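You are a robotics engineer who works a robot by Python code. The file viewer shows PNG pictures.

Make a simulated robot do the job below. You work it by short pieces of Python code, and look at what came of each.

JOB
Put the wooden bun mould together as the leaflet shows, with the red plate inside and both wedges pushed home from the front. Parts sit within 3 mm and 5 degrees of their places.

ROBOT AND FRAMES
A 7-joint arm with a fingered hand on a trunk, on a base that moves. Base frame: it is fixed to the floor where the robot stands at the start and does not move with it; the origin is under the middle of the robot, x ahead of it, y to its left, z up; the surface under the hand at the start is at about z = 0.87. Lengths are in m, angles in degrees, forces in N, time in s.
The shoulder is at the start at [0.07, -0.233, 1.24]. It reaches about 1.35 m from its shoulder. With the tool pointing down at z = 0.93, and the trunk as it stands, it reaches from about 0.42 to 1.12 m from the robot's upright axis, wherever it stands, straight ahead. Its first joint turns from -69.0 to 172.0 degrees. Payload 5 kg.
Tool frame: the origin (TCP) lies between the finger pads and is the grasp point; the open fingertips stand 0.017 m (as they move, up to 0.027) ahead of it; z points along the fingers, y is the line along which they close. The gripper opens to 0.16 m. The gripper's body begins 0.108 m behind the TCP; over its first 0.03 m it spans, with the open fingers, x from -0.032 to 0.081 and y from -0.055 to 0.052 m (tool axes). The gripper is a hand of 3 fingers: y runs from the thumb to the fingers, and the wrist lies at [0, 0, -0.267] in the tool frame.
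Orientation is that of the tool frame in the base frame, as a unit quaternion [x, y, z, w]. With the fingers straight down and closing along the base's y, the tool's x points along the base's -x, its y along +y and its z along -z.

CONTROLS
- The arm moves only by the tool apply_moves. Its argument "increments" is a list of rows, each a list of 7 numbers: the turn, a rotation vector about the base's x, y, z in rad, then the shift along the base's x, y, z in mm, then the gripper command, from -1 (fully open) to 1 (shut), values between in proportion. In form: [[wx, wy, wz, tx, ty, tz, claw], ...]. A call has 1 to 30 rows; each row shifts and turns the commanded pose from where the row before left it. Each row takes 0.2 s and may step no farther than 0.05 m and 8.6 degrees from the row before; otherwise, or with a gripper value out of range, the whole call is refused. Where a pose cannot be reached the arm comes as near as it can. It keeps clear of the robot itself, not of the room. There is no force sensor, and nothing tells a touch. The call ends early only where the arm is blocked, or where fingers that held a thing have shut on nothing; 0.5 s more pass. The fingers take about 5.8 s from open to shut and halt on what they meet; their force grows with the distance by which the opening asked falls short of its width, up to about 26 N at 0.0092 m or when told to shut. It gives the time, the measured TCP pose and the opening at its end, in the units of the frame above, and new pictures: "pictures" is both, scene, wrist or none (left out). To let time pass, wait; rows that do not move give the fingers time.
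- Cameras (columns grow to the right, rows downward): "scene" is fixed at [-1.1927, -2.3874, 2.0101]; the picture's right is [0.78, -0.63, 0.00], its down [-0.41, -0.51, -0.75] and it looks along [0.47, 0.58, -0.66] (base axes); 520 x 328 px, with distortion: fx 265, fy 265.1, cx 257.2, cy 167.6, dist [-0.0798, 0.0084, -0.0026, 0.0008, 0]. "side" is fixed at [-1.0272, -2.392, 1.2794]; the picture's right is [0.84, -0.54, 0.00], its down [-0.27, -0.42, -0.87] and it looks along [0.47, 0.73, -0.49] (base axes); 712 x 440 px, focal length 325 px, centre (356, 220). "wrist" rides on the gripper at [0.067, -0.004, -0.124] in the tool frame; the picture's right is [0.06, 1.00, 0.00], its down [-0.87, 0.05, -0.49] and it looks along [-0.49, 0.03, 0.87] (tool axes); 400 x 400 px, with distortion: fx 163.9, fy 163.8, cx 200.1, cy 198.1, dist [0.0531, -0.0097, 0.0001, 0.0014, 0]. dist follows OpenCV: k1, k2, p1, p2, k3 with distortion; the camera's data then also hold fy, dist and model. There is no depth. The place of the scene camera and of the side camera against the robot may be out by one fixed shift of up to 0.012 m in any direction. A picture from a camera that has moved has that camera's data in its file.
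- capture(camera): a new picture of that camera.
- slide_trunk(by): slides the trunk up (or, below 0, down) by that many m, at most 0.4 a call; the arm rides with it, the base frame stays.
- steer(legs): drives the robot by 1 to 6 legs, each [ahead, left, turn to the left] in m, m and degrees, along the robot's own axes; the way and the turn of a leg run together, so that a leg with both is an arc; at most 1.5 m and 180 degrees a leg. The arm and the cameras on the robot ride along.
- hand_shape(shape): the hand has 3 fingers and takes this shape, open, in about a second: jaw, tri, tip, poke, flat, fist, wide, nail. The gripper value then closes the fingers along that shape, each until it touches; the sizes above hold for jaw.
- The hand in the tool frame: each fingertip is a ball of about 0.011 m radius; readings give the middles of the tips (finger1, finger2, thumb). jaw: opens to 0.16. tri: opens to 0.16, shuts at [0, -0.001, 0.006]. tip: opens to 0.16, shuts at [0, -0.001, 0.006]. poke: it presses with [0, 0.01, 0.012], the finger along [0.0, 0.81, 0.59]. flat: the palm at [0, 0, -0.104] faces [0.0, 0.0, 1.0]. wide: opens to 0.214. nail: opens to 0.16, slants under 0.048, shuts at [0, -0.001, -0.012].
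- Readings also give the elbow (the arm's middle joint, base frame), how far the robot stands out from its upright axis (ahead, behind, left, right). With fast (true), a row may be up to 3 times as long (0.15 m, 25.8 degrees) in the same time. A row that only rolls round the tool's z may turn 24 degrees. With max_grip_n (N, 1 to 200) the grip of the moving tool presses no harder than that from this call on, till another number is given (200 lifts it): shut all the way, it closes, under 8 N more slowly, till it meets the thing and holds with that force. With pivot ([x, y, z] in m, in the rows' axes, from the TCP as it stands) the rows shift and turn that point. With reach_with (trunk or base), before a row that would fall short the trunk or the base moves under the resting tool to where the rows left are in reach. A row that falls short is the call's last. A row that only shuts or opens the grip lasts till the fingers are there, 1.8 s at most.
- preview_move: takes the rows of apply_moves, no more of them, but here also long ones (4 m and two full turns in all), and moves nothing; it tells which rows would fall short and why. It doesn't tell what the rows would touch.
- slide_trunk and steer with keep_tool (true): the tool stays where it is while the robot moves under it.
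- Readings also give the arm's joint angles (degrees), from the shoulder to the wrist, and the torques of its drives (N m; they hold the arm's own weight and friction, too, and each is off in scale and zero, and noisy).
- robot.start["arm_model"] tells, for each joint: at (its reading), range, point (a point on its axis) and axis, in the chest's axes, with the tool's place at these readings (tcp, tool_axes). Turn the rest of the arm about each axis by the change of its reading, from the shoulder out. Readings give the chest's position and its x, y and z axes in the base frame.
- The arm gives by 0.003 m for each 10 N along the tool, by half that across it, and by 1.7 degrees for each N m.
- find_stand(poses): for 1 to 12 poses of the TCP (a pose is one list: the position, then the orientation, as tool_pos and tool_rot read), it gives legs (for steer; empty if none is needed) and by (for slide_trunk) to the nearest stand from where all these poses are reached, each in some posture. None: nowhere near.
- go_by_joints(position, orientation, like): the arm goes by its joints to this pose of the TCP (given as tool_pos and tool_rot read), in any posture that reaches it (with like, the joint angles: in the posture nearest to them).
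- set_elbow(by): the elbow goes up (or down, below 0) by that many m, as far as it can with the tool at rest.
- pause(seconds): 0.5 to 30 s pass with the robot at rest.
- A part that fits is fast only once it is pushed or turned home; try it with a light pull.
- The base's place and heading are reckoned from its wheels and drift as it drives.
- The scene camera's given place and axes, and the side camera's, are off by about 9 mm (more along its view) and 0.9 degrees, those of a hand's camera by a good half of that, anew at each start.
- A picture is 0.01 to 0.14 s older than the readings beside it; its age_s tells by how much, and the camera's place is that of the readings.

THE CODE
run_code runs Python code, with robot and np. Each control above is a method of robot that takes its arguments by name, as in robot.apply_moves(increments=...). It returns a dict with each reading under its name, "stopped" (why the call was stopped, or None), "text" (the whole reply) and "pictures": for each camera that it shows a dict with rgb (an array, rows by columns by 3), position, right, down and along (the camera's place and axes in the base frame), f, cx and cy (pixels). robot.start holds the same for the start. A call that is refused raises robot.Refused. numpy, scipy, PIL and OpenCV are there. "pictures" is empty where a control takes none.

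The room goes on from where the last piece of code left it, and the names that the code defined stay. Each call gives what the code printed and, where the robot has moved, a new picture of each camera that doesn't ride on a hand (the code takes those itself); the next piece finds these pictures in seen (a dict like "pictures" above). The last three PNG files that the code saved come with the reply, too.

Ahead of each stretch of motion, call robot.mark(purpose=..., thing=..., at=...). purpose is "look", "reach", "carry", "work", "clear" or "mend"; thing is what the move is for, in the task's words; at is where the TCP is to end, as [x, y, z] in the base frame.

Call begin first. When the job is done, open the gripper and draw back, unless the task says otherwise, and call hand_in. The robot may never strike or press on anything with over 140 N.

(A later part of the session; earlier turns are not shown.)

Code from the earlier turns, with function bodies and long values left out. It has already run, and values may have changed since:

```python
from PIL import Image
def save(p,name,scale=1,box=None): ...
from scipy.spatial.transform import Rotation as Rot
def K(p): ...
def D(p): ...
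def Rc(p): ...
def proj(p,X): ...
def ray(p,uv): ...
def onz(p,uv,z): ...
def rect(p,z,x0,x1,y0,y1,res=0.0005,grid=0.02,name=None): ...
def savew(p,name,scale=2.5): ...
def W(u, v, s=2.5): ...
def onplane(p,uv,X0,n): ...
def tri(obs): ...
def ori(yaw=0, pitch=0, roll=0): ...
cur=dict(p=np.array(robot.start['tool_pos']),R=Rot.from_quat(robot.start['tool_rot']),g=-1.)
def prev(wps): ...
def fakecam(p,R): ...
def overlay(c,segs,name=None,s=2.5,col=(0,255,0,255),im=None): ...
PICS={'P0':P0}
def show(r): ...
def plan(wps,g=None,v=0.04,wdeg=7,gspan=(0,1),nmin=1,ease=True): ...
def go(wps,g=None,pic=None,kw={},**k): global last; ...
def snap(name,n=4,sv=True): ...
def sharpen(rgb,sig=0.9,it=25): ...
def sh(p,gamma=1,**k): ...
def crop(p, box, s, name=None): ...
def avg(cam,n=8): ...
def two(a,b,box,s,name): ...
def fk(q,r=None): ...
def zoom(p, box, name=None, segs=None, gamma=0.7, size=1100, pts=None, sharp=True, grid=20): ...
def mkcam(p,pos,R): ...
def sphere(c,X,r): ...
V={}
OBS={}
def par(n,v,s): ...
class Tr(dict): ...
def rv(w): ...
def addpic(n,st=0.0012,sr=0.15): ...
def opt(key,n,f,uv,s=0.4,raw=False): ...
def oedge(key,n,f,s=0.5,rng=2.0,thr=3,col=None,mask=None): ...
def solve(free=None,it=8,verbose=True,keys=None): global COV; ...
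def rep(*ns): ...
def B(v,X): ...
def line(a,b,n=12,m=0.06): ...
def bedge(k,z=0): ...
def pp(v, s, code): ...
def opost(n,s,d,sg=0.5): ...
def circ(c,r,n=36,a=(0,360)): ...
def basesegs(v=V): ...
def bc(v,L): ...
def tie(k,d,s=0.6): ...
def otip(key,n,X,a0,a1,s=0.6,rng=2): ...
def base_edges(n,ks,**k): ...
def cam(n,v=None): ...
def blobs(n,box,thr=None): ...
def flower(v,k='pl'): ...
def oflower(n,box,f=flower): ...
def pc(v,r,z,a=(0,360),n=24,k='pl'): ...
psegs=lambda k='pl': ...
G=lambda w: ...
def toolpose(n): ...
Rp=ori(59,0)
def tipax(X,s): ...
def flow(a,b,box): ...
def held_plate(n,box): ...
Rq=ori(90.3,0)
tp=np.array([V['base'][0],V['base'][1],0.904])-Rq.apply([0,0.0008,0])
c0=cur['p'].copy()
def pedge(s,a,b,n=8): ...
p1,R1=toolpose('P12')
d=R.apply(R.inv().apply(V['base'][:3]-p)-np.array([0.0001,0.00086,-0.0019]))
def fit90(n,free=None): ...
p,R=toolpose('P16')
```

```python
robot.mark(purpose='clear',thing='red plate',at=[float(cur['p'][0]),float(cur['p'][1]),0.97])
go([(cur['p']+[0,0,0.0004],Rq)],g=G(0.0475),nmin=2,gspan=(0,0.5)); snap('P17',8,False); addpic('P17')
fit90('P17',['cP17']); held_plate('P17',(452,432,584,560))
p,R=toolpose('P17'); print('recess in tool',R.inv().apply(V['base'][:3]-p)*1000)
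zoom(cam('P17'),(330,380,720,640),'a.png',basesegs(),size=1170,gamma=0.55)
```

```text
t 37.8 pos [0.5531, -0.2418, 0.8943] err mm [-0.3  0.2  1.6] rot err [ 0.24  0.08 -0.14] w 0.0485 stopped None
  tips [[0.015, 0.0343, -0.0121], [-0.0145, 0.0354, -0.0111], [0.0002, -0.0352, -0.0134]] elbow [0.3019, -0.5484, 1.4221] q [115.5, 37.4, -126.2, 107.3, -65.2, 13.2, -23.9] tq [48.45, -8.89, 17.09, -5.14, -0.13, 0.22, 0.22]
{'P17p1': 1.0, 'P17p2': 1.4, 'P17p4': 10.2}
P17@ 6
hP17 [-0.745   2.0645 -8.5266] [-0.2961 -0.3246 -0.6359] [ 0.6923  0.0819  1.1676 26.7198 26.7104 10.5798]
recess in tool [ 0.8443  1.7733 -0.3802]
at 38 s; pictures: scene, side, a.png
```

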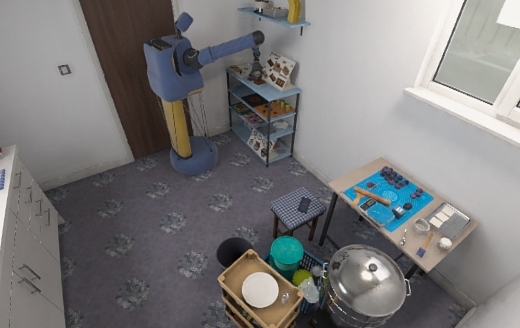

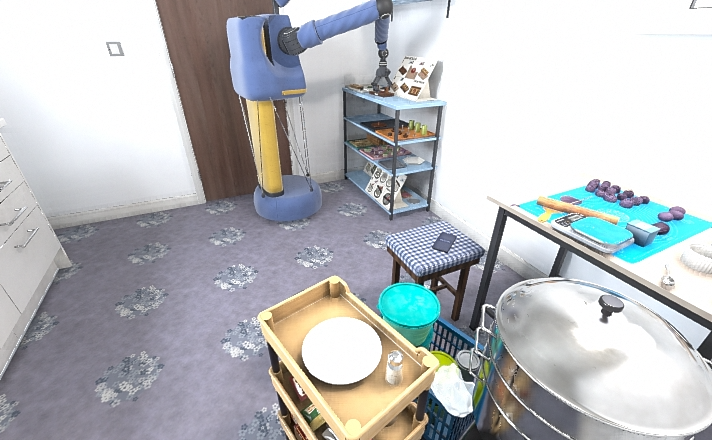

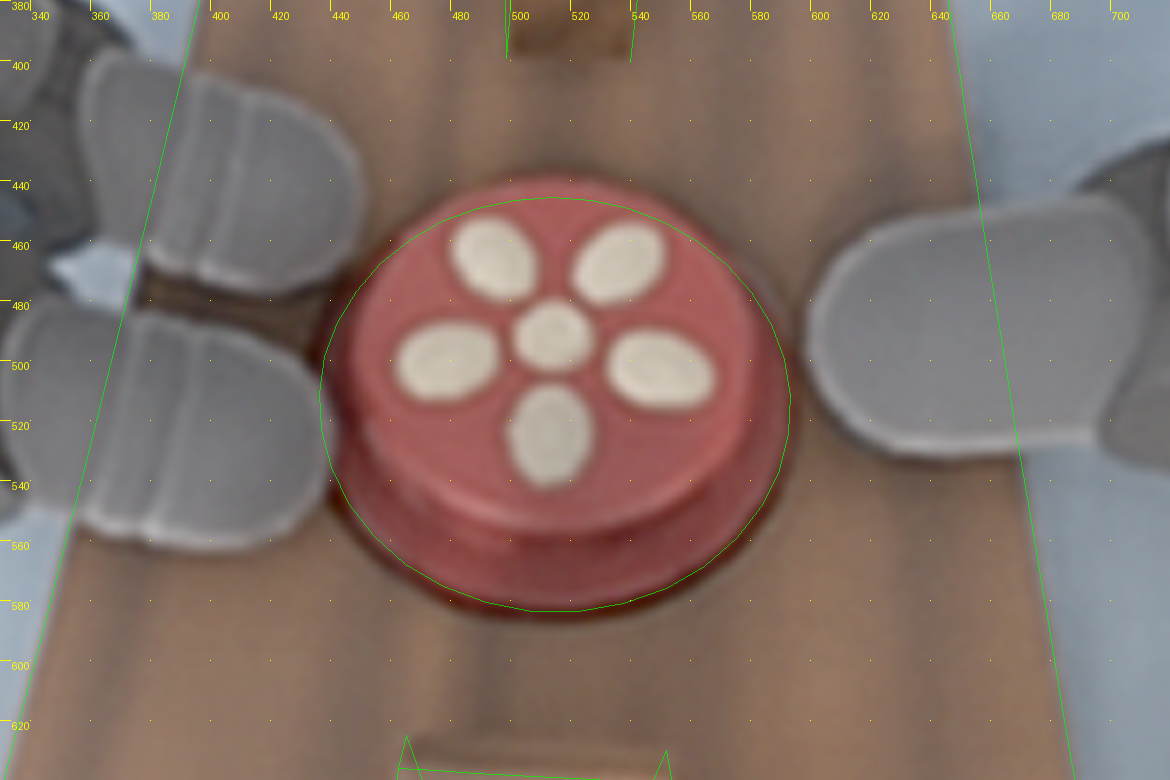

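```python
OBS.pop('P17p4')
par('bd',[0.585,0.17,0.896,-0.13],[.03,.03,.01,.2]); par('bddim',[0.028,0.086,0.022],0.005); par('slot',[0.0603,0.0085,0.0125,0.0218],[0.002,0.003,0.003,0.003])
OBS['slotpost']=lambda v:np.array([v['slot'][0]-v['post'][0]])/0.0001
def TF(v,k,X):
    b=v[k]; return np.array(X,float)@rv([0,0,b[3]] if len(b)==4 else b[3:]).T+b[:3]
def bp(v,code): # 'o'/'l'/'r' + F/K + L/R + t/b
    sx=dict(F=-1,K=1)[code[1]]; sy=dict(L=1,R=-1)[code[2]]; z=-v['bddim'][2] if code[3:]=='b' else 0
    if code[0]=='o': return [sx*v['bddim'][0],sy*v['bddim'][1],z]
    s=v['slot']; return [sx*s[1],dict(l=1,r=-1)[code[0]]*s[0]+sy*s[2],z]
def obd(n,d,k='bd',s=0.7): opt(n+k,n,lambda v:TF(v,k,[bp(v,c) for c in d]),list(d.values()),s)
def bdedge(a,b,k='bd',n=8,m=0.18): return lambda v:TF(v,k,line(bp(v,a),bp(v,b),n,m))
def bdsegs(k='bd',bottom=False):
    S=[TF(V,k,[bp(V,o+c+z) for c in('FL','KL','KR','FR','FL')]) for o in 'olr' for z in (('t','b') if (bottom or o=='o') else 't')]
    S=[np.vstack([np.linspace(s[i],s[i+1],8) for i in range(4)]) for s in S]
    return S+[TF(V,k,circ([0,0,0],V['slot'][3]))]
def bd_edges(n,slots='lr',k='bd',hole=True,outer=(),**kw):
    for o in slots:
        for a,b in (('FL','KL'),('KL','KR'),('KR','FR'),('FR','FL')): oedge(n+k+o+a,n,bdedge(o+a,o+b,k,5,0.25),**kw)
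    if hole: oedge(n+k+'h',n,lambda v:TF(v,k,circ([0,0,0],v['slot'][3],24)),**kw)
    for a,b in outer: oedge(n+k+'o'+a+b,n,bdedge('o'+a,'o'+b,k,14,0.08),**kw)
obd('P5',dict(lFL=(383.8,205.8),lKL=(405.5,203.3),lKR=(411.3,220.8),lFR=(388.8,224.5),rFL=(415.8,311.5),rKL=(442.3,306.5),rKR=(451.8,333),rFR=(422.3,338.5),oFR=(392,363.8),oKR=(493.8,342),oKL=(430.5,189.5),oFL=(352,202),oFRb=(400.5,390.3),oKRb=(493,370)))
obd('P4',dict(rKL=(193.3,566.5),rKR=(232,574.5),rFR=(218,603),rFL=(175.8,595.3),lKR=(37.5,537.8),lFR=(14.5,563.8),oFR=(221.5,647),oFRb=(243,652.5),oKR=(283.8,553.8),oKRb=(290,560.5)))
solve(['bd','bddim','slot'])
for i in range(2):
    for n in ('P5','P6','P8','P9'): bd_edges(n)
    for n in ('P3','P4'): bd_edges(n,'r')
    bd_edges('P10','r',hole=False)
    solve(verbose=i==1)
rep('bd','bddim','slot','post','base','pl','het','her')
zoom(cam('P9'),(300,140,520,400),'a.png',bdsegs(),size=800)
yaw=90+np.degrees(V['bd'][3]); Rb=ori(yaw,0); tb=np.array([V['bd'][0],V['bd'][1],0.935])
prev([([0.56,-0.11,0.965],ori(88,0)),(tb,Rb),(tb-[0,0,0.045],Rb)])
```

```text
{'P4bd': 1.4}
{'P2post1': 1.5, 'P2post-1': 1.4, 'P0post-1': 1.0, 'P3c': 1.1, 'f2_5': 1.2, 'P15p5': 1.2, 'P15p6': 1.6, 'P16p2': 1.1, 'P17p2': 1.1, 'P4bd': 1.4}
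bd [ 584.4  174.1  897.9 -141.2] +- [0.8 1.2 1.  2.8]
bddim [28.3 87.1 19.5] +- [0.4 0.7 1. ]
slot [60.1  8.  11.8 21.3] +- [0.2 0.1 0.1 0.1]
post [60.1  7.9 12.  44.6  2.5  2.9] +- [0.2 0.  0.1 0.2 0.2 0.1]
base [ 552.7 -242.8  894.2    6.7] +- [0.6 0.6 0.9 2.6]
pl [ 558.9  -36.3  889.2 1704.7] +- [0.5 0.6 0.9 5.6]
het [ 5.  -2.2  4.3] +- [0.3 0.3 0.7]
her [ 2.7 11.5  5.8] +- [1.4 1.8 2.1]
every row is in reach
fingertips at the last pose, as now bent (base frame): [[0.548, 0.164, 0.903], [0.551, 0.194, 0.902], [0.618, 0.169, 0.904]]
at 38 s; pictures: scene, side, a.png
```

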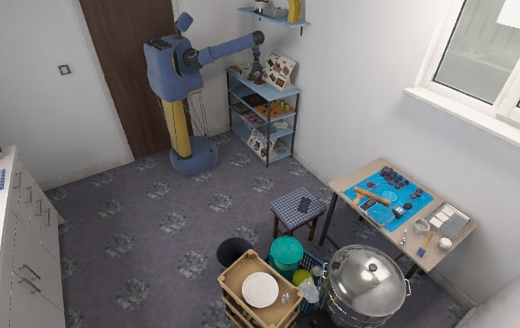

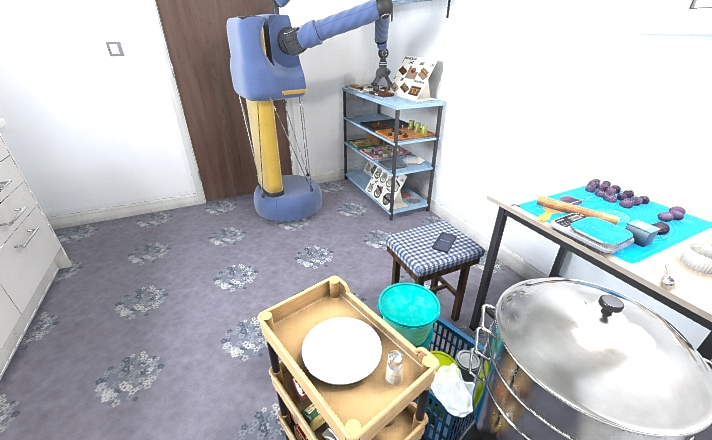

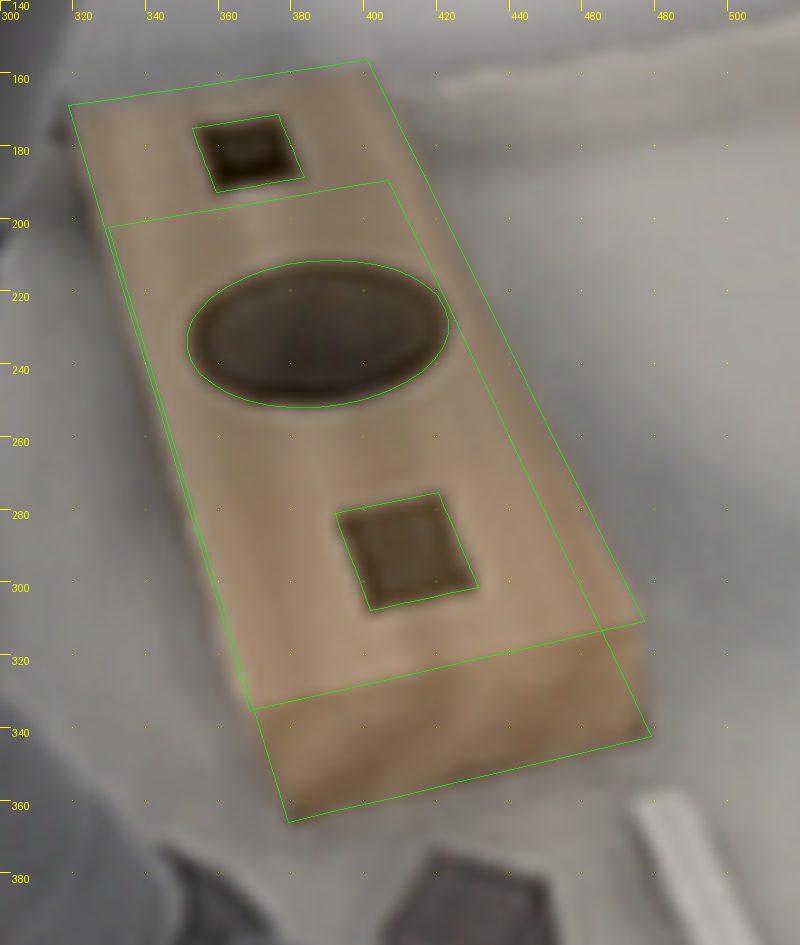

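```python
print('shelf corner',onz(cam('P5'),[W(738,163)],0.87),'wall foot',onz(cam('P5'),[W(240,650),W(0,725)],0.0), onz(cam('P4'),[W(325,835),W(275,1000)],0.0))
print('tray corner',tri([(cam('P5'),W(372,758)),(cam('P4'),W(552,822)),(cam('P2'),W(62,832)),(cam('P15'),W(402,259))]))
print('rim',onz(cam('P4'),[W(5,700),W(200,741)],0.888), onz(cam('P4'),[W(300,351),W(440,374),W(595,397)],0.888))
robot.mark(purpose='clear',thing='red plate',at=[0.56,-0.12,0.965])
c0=cur['p'].copy()
go([(c0+[0,0,0.03],Rq),(c0+[0,0.02,0.062],Rq),([0.562,-0.11,0.965],ori(88,0))],v=0.028)
snap('P18',8,False); addpic('P18')
robot.mark(purpose='reach',thing='light board with the round hole',at=[float(tb[0]),float(tb[1]),0.895])
last=robot.hand_shape(shape='jaw'); cur['g']=-1.
go([([0.578,0.10,0.955],ori(84,0)),(tb,Rb)],g=G(0.072),nmin=16,kw=dict(max_grip_n=200)); snap('P19',12); addpic('P19')
savew(PICS['P18'],'P18.png')
zoom(cam('P19'),(340,320,720,860),'a.png',bdsegs(),size=800)
```

```text
shelf corner [[0.9046 0.2314 0.87  ]] wall foot [[ 0.0169  0.3478  0.    ]
 [-0.4687  0.4061  0.    ]] [[0.341  0.3068 0.    ]
 [0.1159 0.3281 0.    ]]
tray corner (array([ 0.4805, -0.0785,  0.8857]), [array([2.23, 0.32]), array([-0.7 , -0.13]), array([-0.65,  2.44]), array([ 0.11, -1.1 ])])
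rim [[0.5167 0.1917 0.888 ]
 [0.5029 0.0905 0.888 ]] [[ 0.7809  0.1294  0.888 ]
 [ 0.7618  0.0104  0.888 ]
 [ 0.7429 -0.1127  0.888 ]]
t 39.9 pos [0.5611, -0.1109, 0.9679] err mm [-0.9 -0.9  2.9] rot err [ 0.08  0.08 -0.11] w 0.0482 stopped None
  tips [[0.015, 0.0343, -0.0121], [-0.0153, 0.0347, -0.0122], [-0.0001, -0.0357, -0.0126]] elbow [0.3421, -0.4584, 1.462] q [117.4, 26.8, -119.3, 104.7, -68.3, 19.1, -12.6] tq [51.34, -4.07, 17.73, -6.69, -0.05, 0.12, 0.23]
t 44.5 pos [0.5821, 0.1741, 0.936] err mm [-2.3  0.   1. ] rot err [0.33 0.14 0.14] w 0.0709 stopped None
  tips [[0.0145, 0.0456, 0.0062], [-0.015, 0.0446, 0.0063], [0.0005, -0.0481, 0.005]] elbow [0.4053, -0.2047, 1.4232] q [110.4, 0.5, -113.6, 84.4, -68.4, 22.3, 1.9] tq [55.78, 5.43, 17.19, -7.53, 0.02, 0.2, 0.19]
at 44 s; pictures: scene, side, P19.png, P18.png, a.png
```

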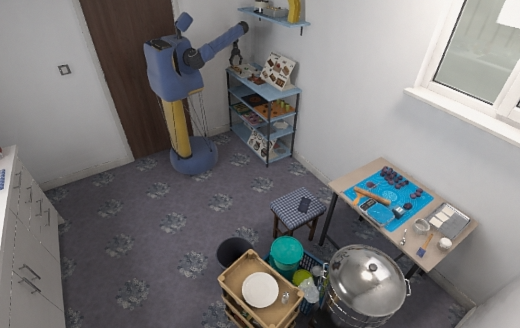

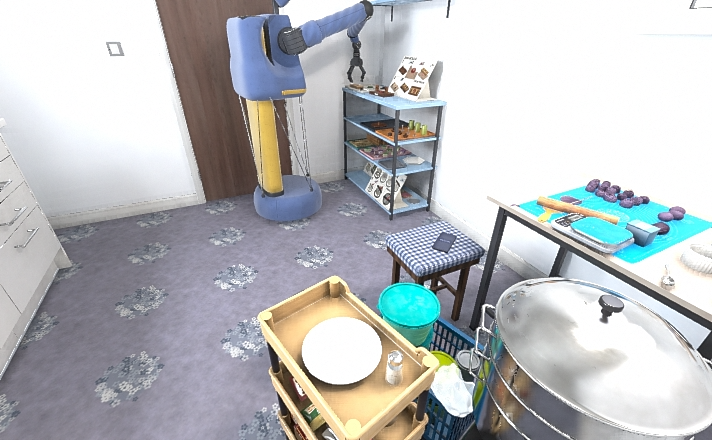

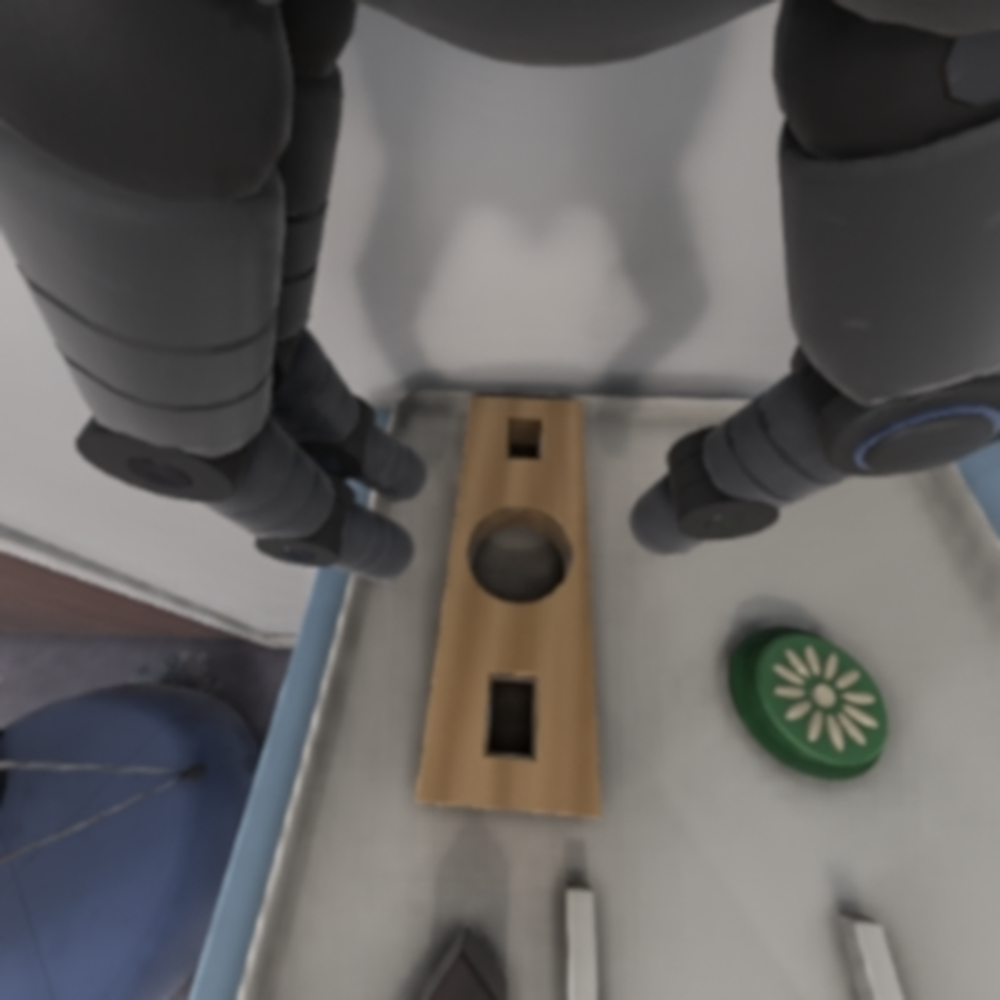

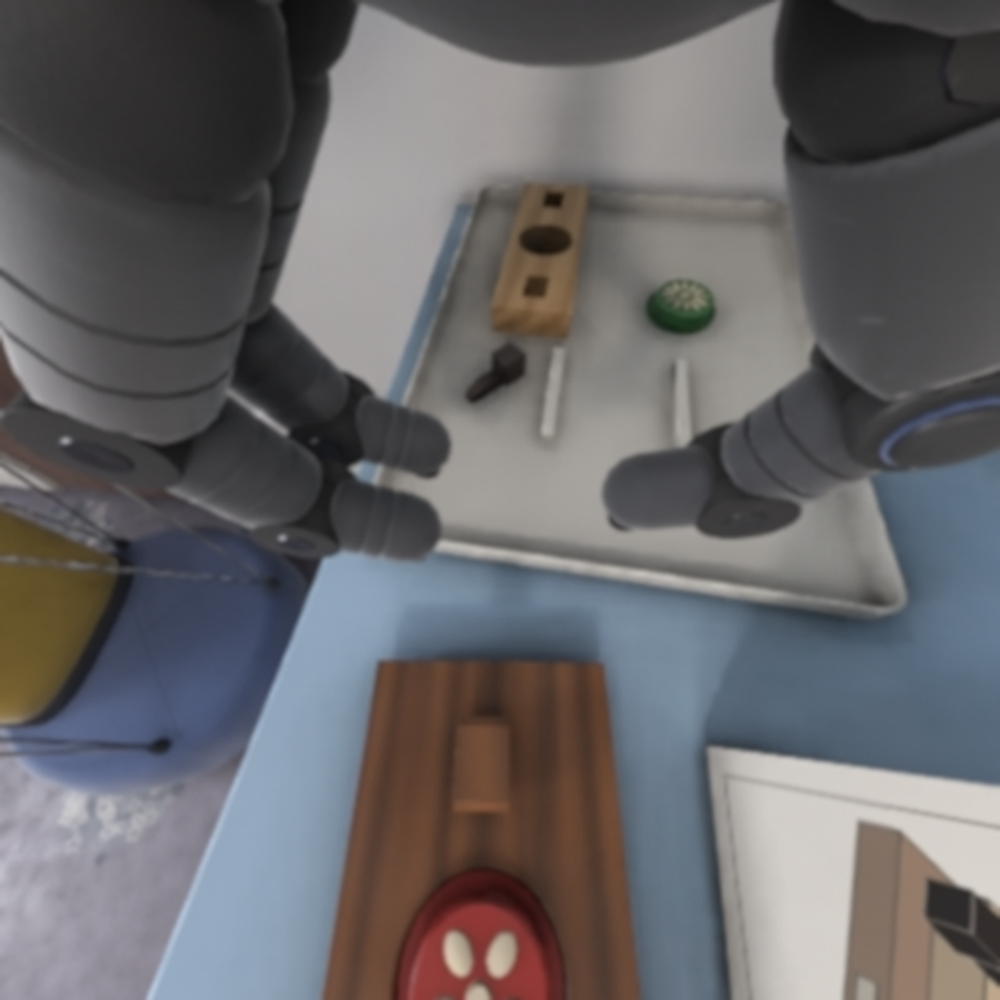

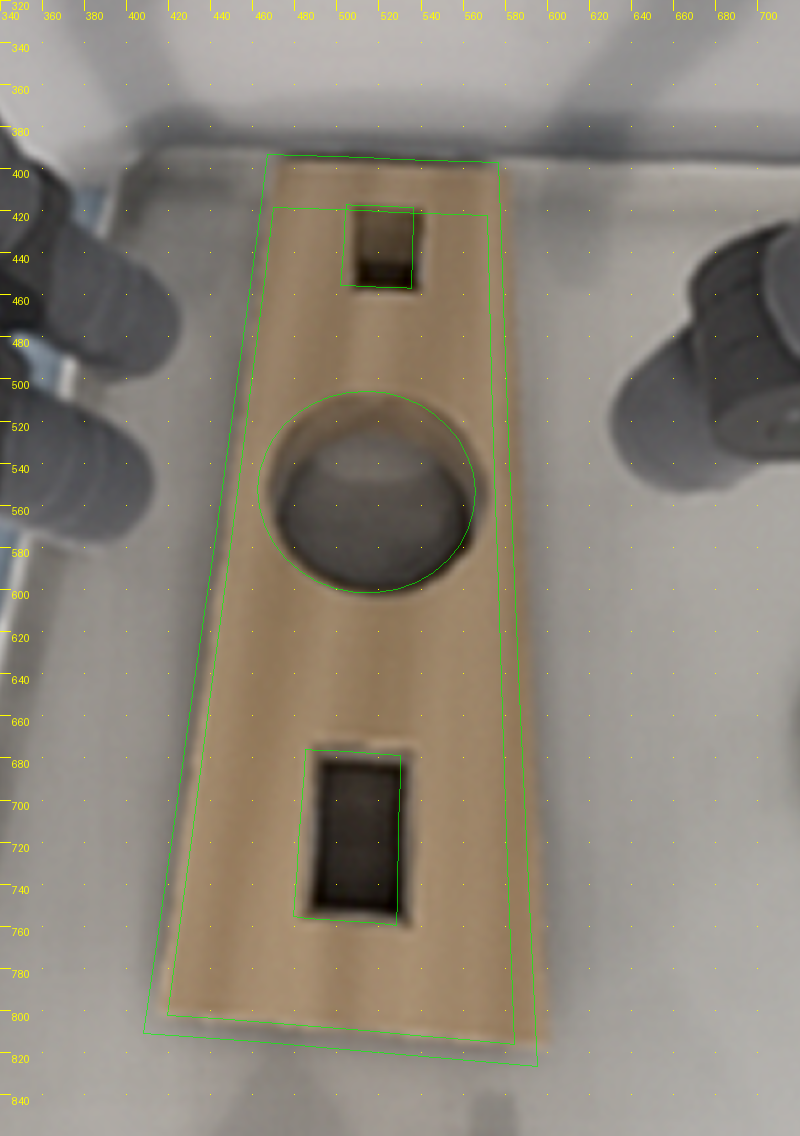

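```python
im=PICS['P1']['rgb'][::-1,::-1].astype(float)
pr=im[78:84,304:322,1].mean(0); print(np.round(pr)); 
pr=im[218:232,320:324,1].mean(1); print(np.round(pr),np.round(np.diff(pr)),np.round(np.diff(255*(pr/255)**2.2)))
OUT=[('FL','KL'),('KL','KR'),('KR','FR'),('FR','FL')]
obd('P19',dict(oFR=(416,803),oKR=(602,817),oKL=(583,399),oFL=(471,396),rKR=(535,760),rFR=(485,756)),s=1)
solve(['cP19','bd','bddim'],verbose=False)
for i in range(2):
    bd_edges('P19'); bd_edges('P19','',hole=False,outer=OUT,col=[1,0,-1],rng=3); bd_edges('P18')
    base_edges('P18','FKL',rng=3)
    solve(verbose=i==1)
rep('bd','bddim','slot','post','base','pl','het','her','cP19','cP18')
p,R=toolpose('P19'); print(p-cur['p'],(R*cur['R'].inv()).as_rotvec(degrees=True),R.inv().apply(V['bd'][:3]-p)*1000)
zoom(cam('P19'),(400,640,620,840),'a.png',bdsegs(),size=880,gamma=0.5)
zoom(cam('P19'),(420,380,620,620),'b.png',bdsegs(),size=800,gamma=0.5)
```

```text
[181. 182. 181. 181. 182. 181. 170. 137.  94.  68.  61.  57.  52.  49.  46.  44.  43.  40.]
[ 75.  79.  82.  86.  89.  96. 121. 168. 210. 227. 230. 229. 229. 228.] [ 4.  4.  3.  3.  7. 26. 47. 42. 17.  3. -0. -0. -0.] [ 2.  2.  2.  2.  5. 20. 52. 64. 32.  5. -1. -1. -0.]
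{'P2post1': 1.5, 'P2post-1': 1.4, 'P0post-1': 1.0, 'P3c': 1.1, 'f2_5': 1.2, 'P15p5': 1.2, 'P15p6': 1.7, 'P16p2': 1.1, 'P17p2': 1.1, 'P4bd': 1.7, 'P19bdlKR': 1.1, 'P19bdrFL': 2.9, 'P19bdrKL': 1.3, 'P19bdrKR': 1.7, 'P19bdrFR': 1.2}
bd [ 585.   174.1  897.6 -142.3] +- [0.7 1.  0.9 2.5]
bddim [28.7 85.5 21.1] +- [0.1 0.3 0.8]
slot [60.1  7.9 11.6 21.4] +- [0.2 0.1 0.1 0.1]
post [60.   7.9 12.  44.6  2.5  2.9] +- [0.2 0.  0.1 0.2 0.2 0.1]
base [ 552.8 -242.5  894.2    6. ] +- [0.5 0.6 0.8 2.3]
pl [ 559.2  -36.2  889.1 1703.4] +- [0.5 0.5 0.9 5.5]
het [ 5.1 -2.   4.5] +- [0.3 0.3 0.7]
her [ 3.9 10.9  6.7] +- [1.2 1.6 1.9]
cP19 [-1.   0.4  0.7 -3.5  1.2  1.4] +- [0.7 0.8 0.6 2.1 2.5 1.6]
cP18 [-1.8 -1.6  0.2  0.5  1.8 -0.4] +- [0.6 0.5 0.5 1.4 2.4 1. ]
[ 0.0001 -0.0003  0.0013] [0.0816 0.1587 0.1324] [-0.3376 -0.5786 38.7592]
at 44 s; pictures: a.png, b.png
```

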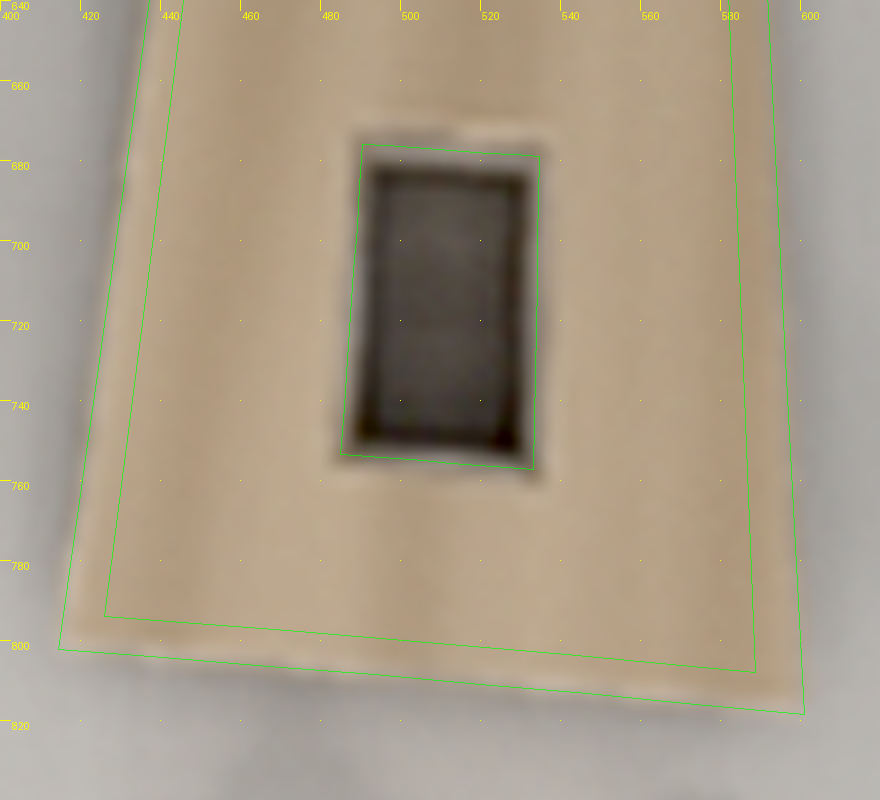

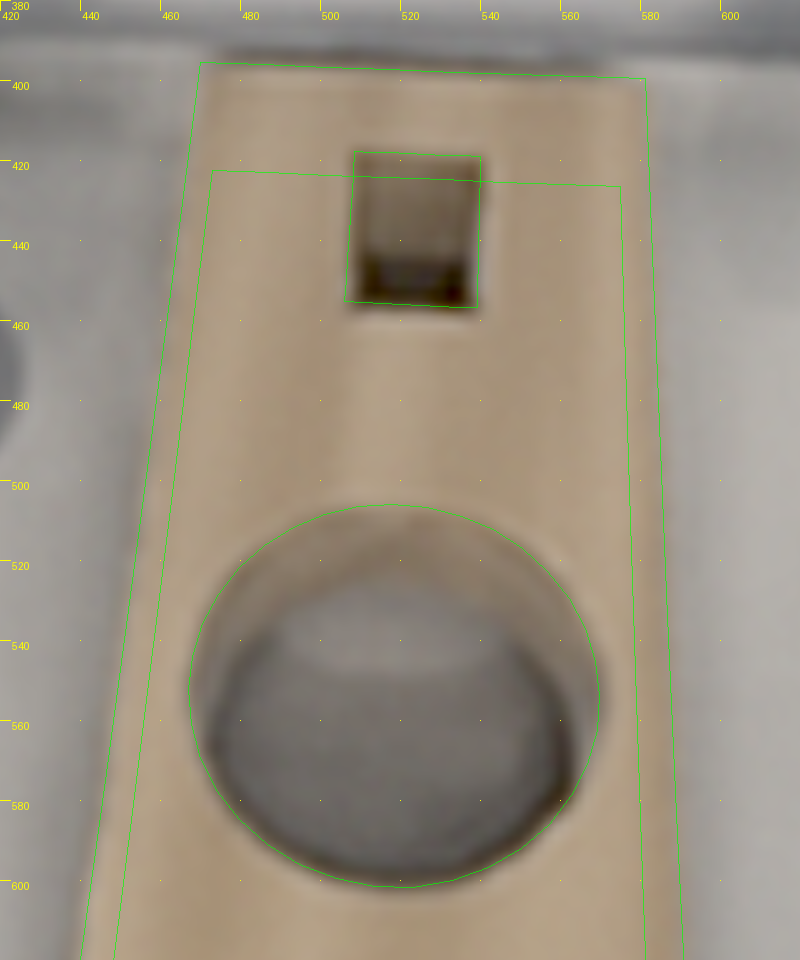

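```python
for k in list(OBS):
    if k.startswith('P19bdr') or k.startswith('P19bdl'): OBS.pop(k)
d=R.apply(R.inv().apply(V['bd'][:3]-p)-np.array([0,0,-0.0018])); print(d)
go([(cur['p']+d,Rb)],v=0.011,g=G(0.066))
last=robot.apply_moves(increments=[[0,0,0,0,0,0,1]]*2,max_grip_n=12); cur['g']=1.; show(last)
snap('P20',8,False); addpic('P20')
robot.mark(purpose='carry',thing='light board with the round hole',at=[float(V['base'][0]),float(V['base'][1]),0.914])
go([(cur['p']+[0,0,0.022],Rb)],v=0.006); snap('P21',12); addpic('P21')
Rtb=Rb.inv()*Rot.from_euler('z',V['bd'][3])
def held_board(n,init=None,slots='',mask=None):
    k='hb'+n; x=np.r_[0,0,-0.0018,Rtb.as_rotvec()] if init is None else init
    par(k,x,[.003,.003,.003,.05,.05,.05])
    for i in range(3):
        bd_edges(n+'@',slots,k,hole=True,rng=3 if i==0 else 1.5); bd_edges(n+'@','',k,hole=False,outer=OUT,col=[1,0,-1],rng=3 if i==0 else 1.5,mask=mask or (lambda u,v:(v<425)|(v>595)))
        solve([k],verbose=i==2)
    print(k,V[k][:3]*1000,(Rot.from_rotvec(V[k][3:])*Rtb.inv()).as_rotvec(degrees=True)); return k
held_board('P20'); k=held_board('P21')
zoom(cam('P21@'),(340,280,720,900),'a.png',bdsegs(k),size=760)
```

```text
[ 0.0005  0.0003 -0.0406]
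t 45.8 pos [0.5848, 0.1748, 0.8962] err mm [-0.1  0.4  1.8] rot err [-0.1  -0.24 -0.26] w 0.0651 stopped None
  tips [[0.0155, 0.0445, 0.0055], [-0.0153, 0.0432, 0.0075], [0.0002, -0.0439, 0.0057]] elbow [0.4148, -0.1964, 1.4005] q [107.7, 0.0, -114.6, 84.0, -67.3, 19.6, 2.5] tq [57.1, 5.65, 17.22, -6.54, -0.03, 0.08, 0.2]
t 47.0 pos [0.5849, 0.1748, 0.8964] err mm [0.  0.4 2. ] rot err [-0.1  -0.24 -0.26] w 0.0538 stopped None
  tips [[0.0146, 0.0379, 0.0061], [-0.0151, 0.0382, 0.006], [0.0003, -0.0381, 0.0052]] elbow [0.4148, -0.1964, 1.4005] q [107.7, 0.0, -114.6, 84.1, -67.3, 19.5, 2.6] tq [57.04, 5.22, 17.56, -6.84, -0.09, 0.06, 0.25]
t 48.3 pos [0.5833, 0.1756, 0.9193] err mm [-1.6  1.2  2.9] rot err [-0.1  -0.24 -0.26] w 0.0537 stopped None
  tips [[0.0146, 0.0379, 0.0061], [-0.0151, 0.0382, 0.006], [0.0003, -0.0381, 0.0052]] elbow [0.4107, -0.204, 1.407] q [109.0, 0.3, -113.7, 84.2, -68.3, 20.7, 2.4] tq [57.06, 4.96, 16.94, -7.79, -0.16, 0.27, 0.21]
{'P20@hbP20h': 1.0}
hbP20 [ 0.3565 -0.2022 -1.1843] [-0.2423 -0.0152 -0.1616]
{'P21@hbP21h': 1.4}
hbP21 [ 0.3717 -0.2453 -0.9128] [-0.6263 -0.047  -0.1791]
at 48 s; pictures: scene, side, P21.png, a.png
```

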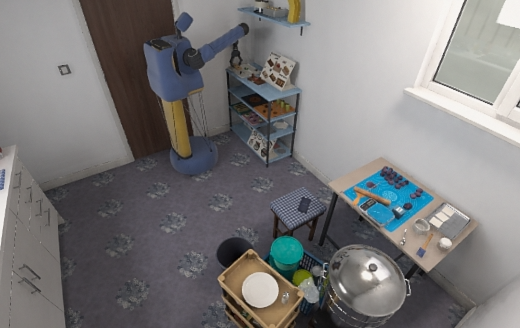

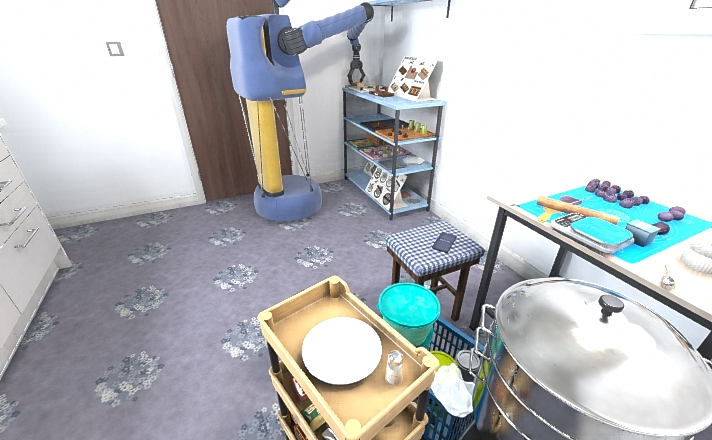

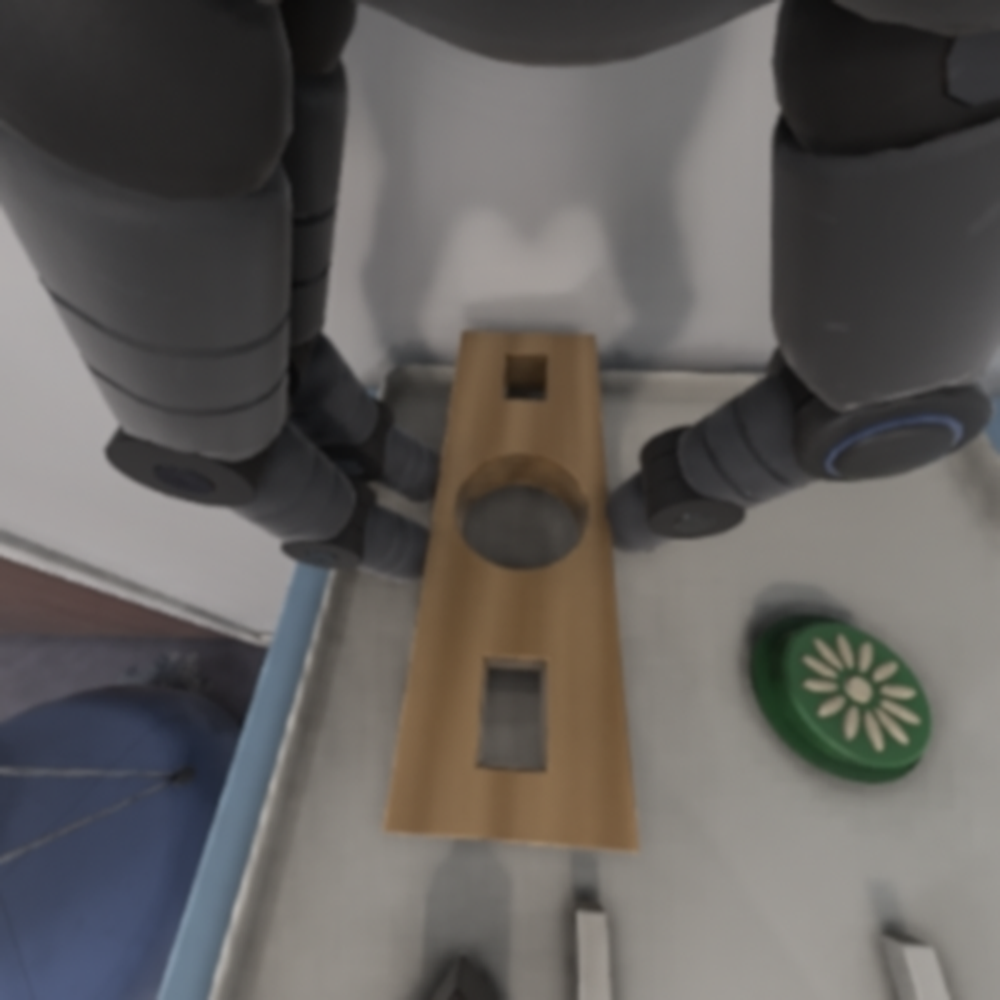

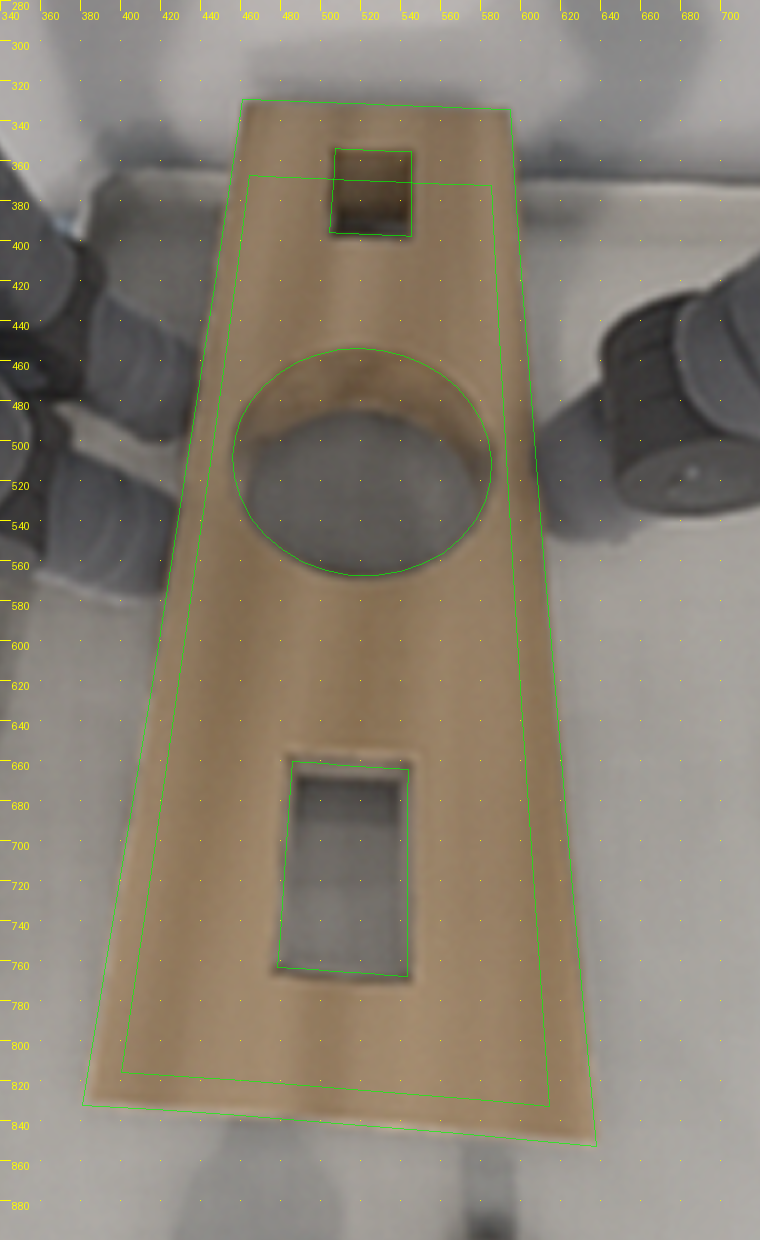

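```python
Rq=ori(90.4,0); tp=np.array([V['base'][0],V['base'][1]+0.0008,0.9645])
c0=cur['p'].copy()
go([([0.578,0.11,0.958],ori(83,0)),([0.566,-0.04,0.977],ori(87,0)),([tp[0],tp[1]+0.012,0.975],Rq),(tp,Rq)],v=0.026)
snap('P22',12); addpic('P22')
k=held_board('P22',V['hbP21'],mask=lambda u,v:(v<425)|(v>595))
zoom(cam('P22'),(340,280,720,900),'a.png',basesegs(),size=760)
```

```text
t 53.0 pos [0.553, -0.2419, 0.9669] err mm [ 0.2 -0.2  2.4] rot err [-0.32 -0.    0.  ] w 0.0537 stopped None
  tips [[0.0146, 0.0379, 0.0061], [-0.0151, 0.0382, 0.006], [0.0003, -0.0381, 0.0052]] elbow [0.2821, -0.554, 1.4569] q [120.4, 37.8, -123.9, 107.9, -69.6, 17.6, -24.3] tq [49.18, -10.65, 18.16, -6.05, -0.16, 0.11, 0.28]
{'P22@hbP22h': 1.3}
hbP22 [ 0.1476 -0.3017 -1.3566] [-0.0247  0.3807 -0.4036]
at 53 s; pictures: scene, side, P22.png, a.png
```

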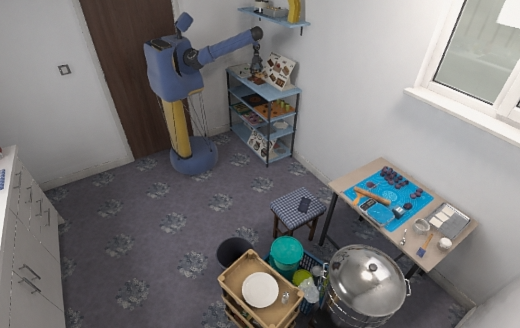

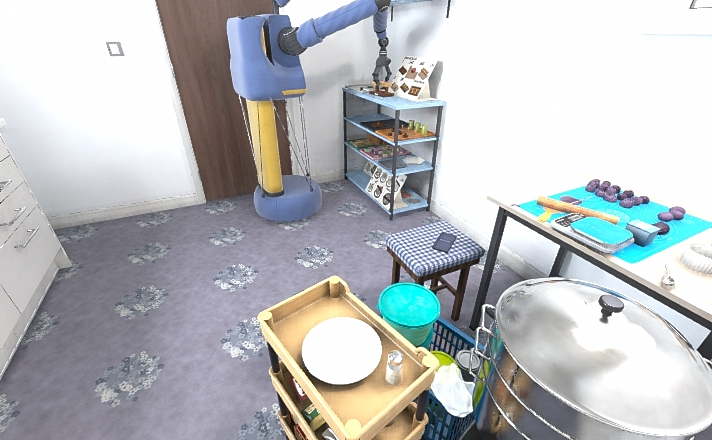

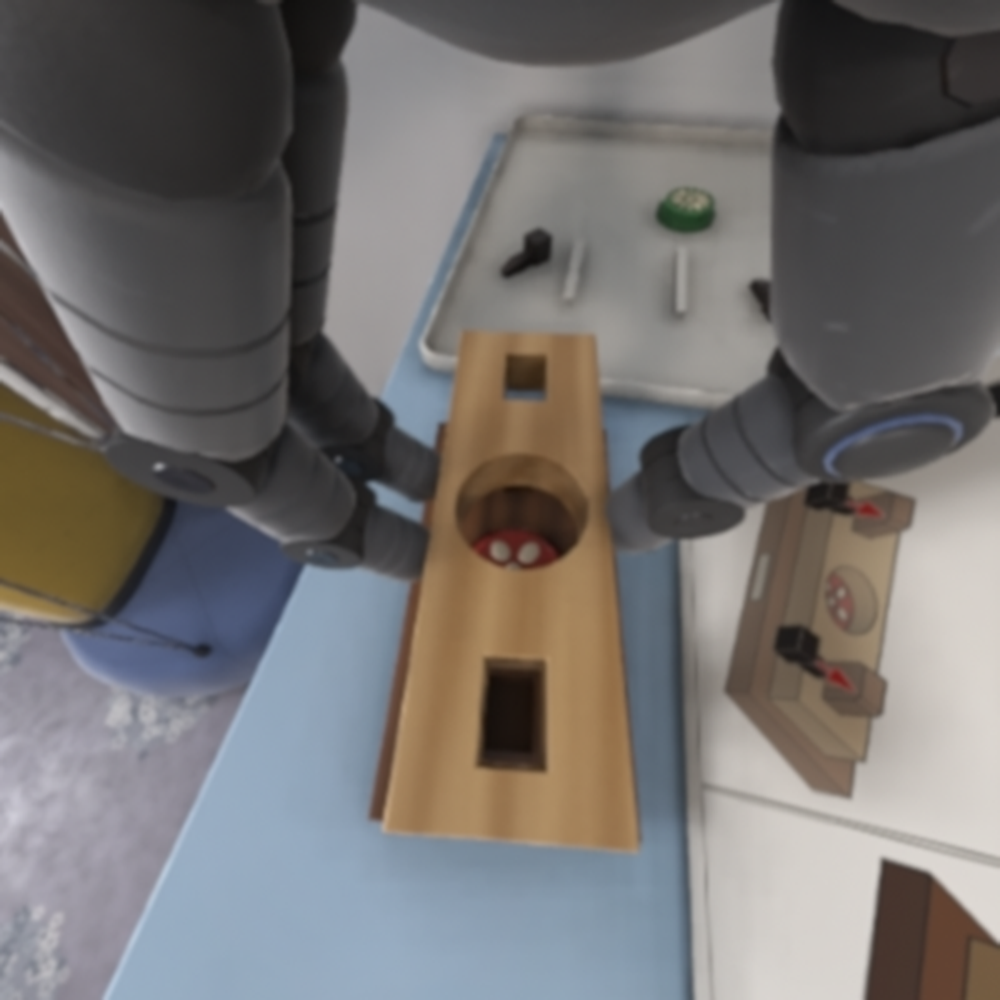

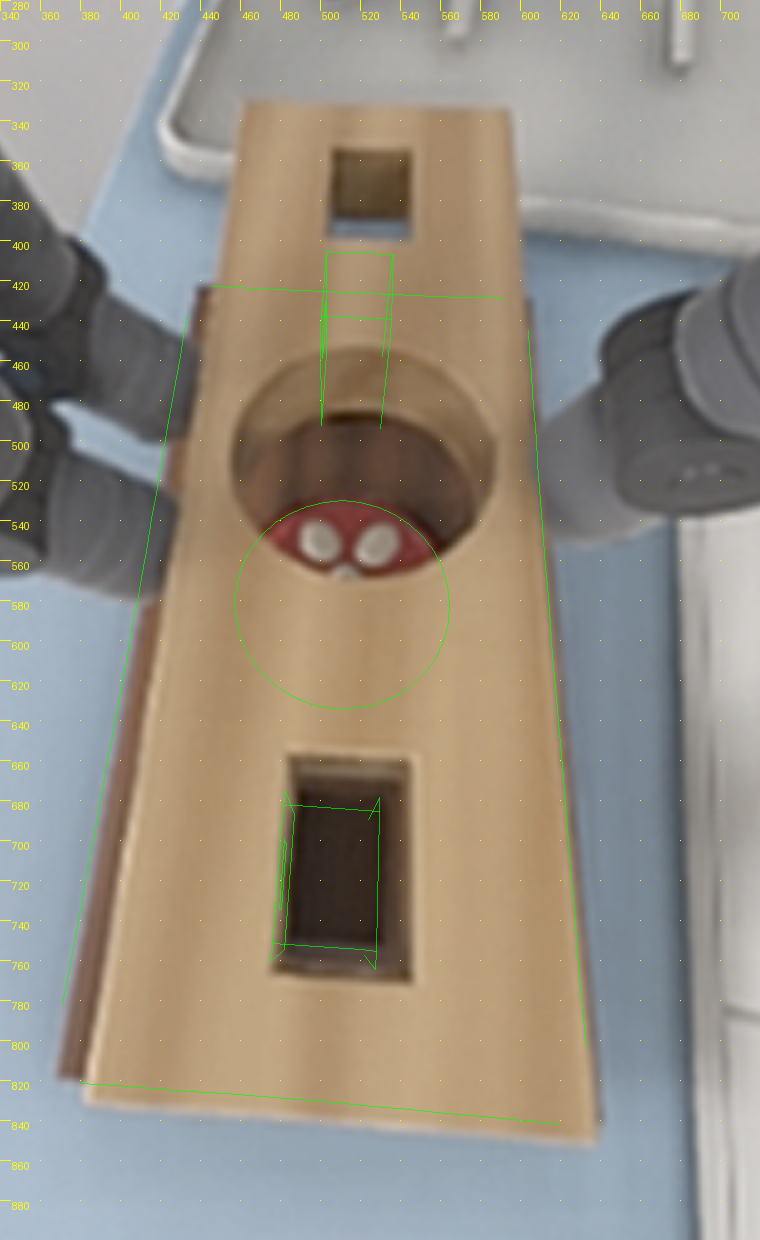

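```python
snap('P22',32,False)
def fit_under(n):
    for i in range(2):
        oedge(n+'bF',n,lambda v:B(v,line([-v['bdim'][0],v['bdim'][1]],[-v['bdim'][0],-v['bdim'][1]],50,0.02)@np.eye(2,3)),col=[0,0,1],thr=8,rng=2.5,mask=lambda u,v:(v>590)|(v<443)|((v>503)&(v<518)),s=0.3)
        oedge(n+'bK',n,lambda v:B(v,line([v['bdim'][0],v['bdim'][1]],[v['bdim'][0],-v['bdim'][1]],50,0.02)@np.eye(2,3)),col=[0,0,1],thr=8,rng=2.5,mask=lambda u,v:(v<470)|(v>760),s=0.5)
        oedge(n+'bR',n,lambda v:B(v,line([-v['bdim'][0]+0.0015,-v['bdim'][1],0],[-v['bdim'][0]+0.003,-v['bdim'][1],0],3,0)),col=[0,0,1],thr=8,rng=2.5,s=0.3)
        oedge(n+'bL',n,lambda v:B(v,line([-v['bdim'][0]+0.0015,v['bdim'][1],0],[-v['bdim'][0]+0.003,v['bdim'][1],0],3,0)),col=[0,0,1],thr=8,rng=2.5,s=0.3)
        solve(['c'+n],verbose=i==1)
fit_under('P22'); rep('cP22')
def rel_board(n,k):
    p,R=toolpose(n); Rb_=rv([0,0,V['base'][3]]); out=[]
    for s in (1,0,-1):
        X=R.apply(TF(V,k,[0,s*V['slot'][0],-0.022]))+p; out.append((X-V['base'][:3])@Rb_-[0,s*V['post'][0],V['post'][3]])
    Q=Rot.from_matrix(Rb_).inv()*R*Rot.from_rotvec(V[k][3:])
    print('slot bottom - post top (L,mid,R) mm\n',np.array(out)*1000,'\nrot',Q.as_rotvec(degrees=True),'tool-cmd',(p-cur['p'])*1000,(R*cur['R'].inv()).as_rotvec(degrees=True)); return np.array(out),Q
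o,Q=rel_board('P22','hbP22'); rel_board('P22','hbP21')
p,R=toolpose('P22'); S=basesegs()
a=zoom(cam('P22'),(460,640,570,790),None,None,size=660,gamma=0.4); b=zoom(cam('P22'),(460,640,570,790),None,S[10:14],size=660,gamma=0.4)
Image.fromarray(np.hstack([a,b])).save('a.png')
zoom(cam('P22'),(410,320,630,580),'b.png',S[:4]+[R.apply(s)+p for s in bdsegs('hbP22')[::2]],size=880)
zoom(cam('P22'),(350,740,660,870),'c.png',S[:4]+[R.apply(s)+p for s in bdsegs('hbP22')[:1]],size=1240)
```

```text
{'P22bL': 1.0}
cP22 [-1.1 -0.9 -1.   1.7  2.5 -1.3] +- [0.5 0.4 0.3 2.  2.3 1. ]
slot bottom - post top (L,mid,R) mm
 [[0.4638 0.0706 4.9306]
 [0.8453 0.054  5.5005]
 [1.2269 0.0374 6.0704]] 
rot [-0.5441  0.136   0.3634] tool-cmd [ 0.5901 -0.3897  0.448 ] [-0.1645  0.11   -0.0383]
slot bottom - post top (L,mid,R) mm
 [[ 0.4115  0.0127  4.9365]
 [ 0.5565 -0.0076  5.0583]
 [ 0.7016 -0.0278  5.1801]] 
rot [-0.1171  0.7376  0.1376] tool-cmd [ 0.5901 -0.3897  0.448 ] [-0.1645  0.11   -0.0383]
at 53 s; pictures: a.png, b.png, c.png
```

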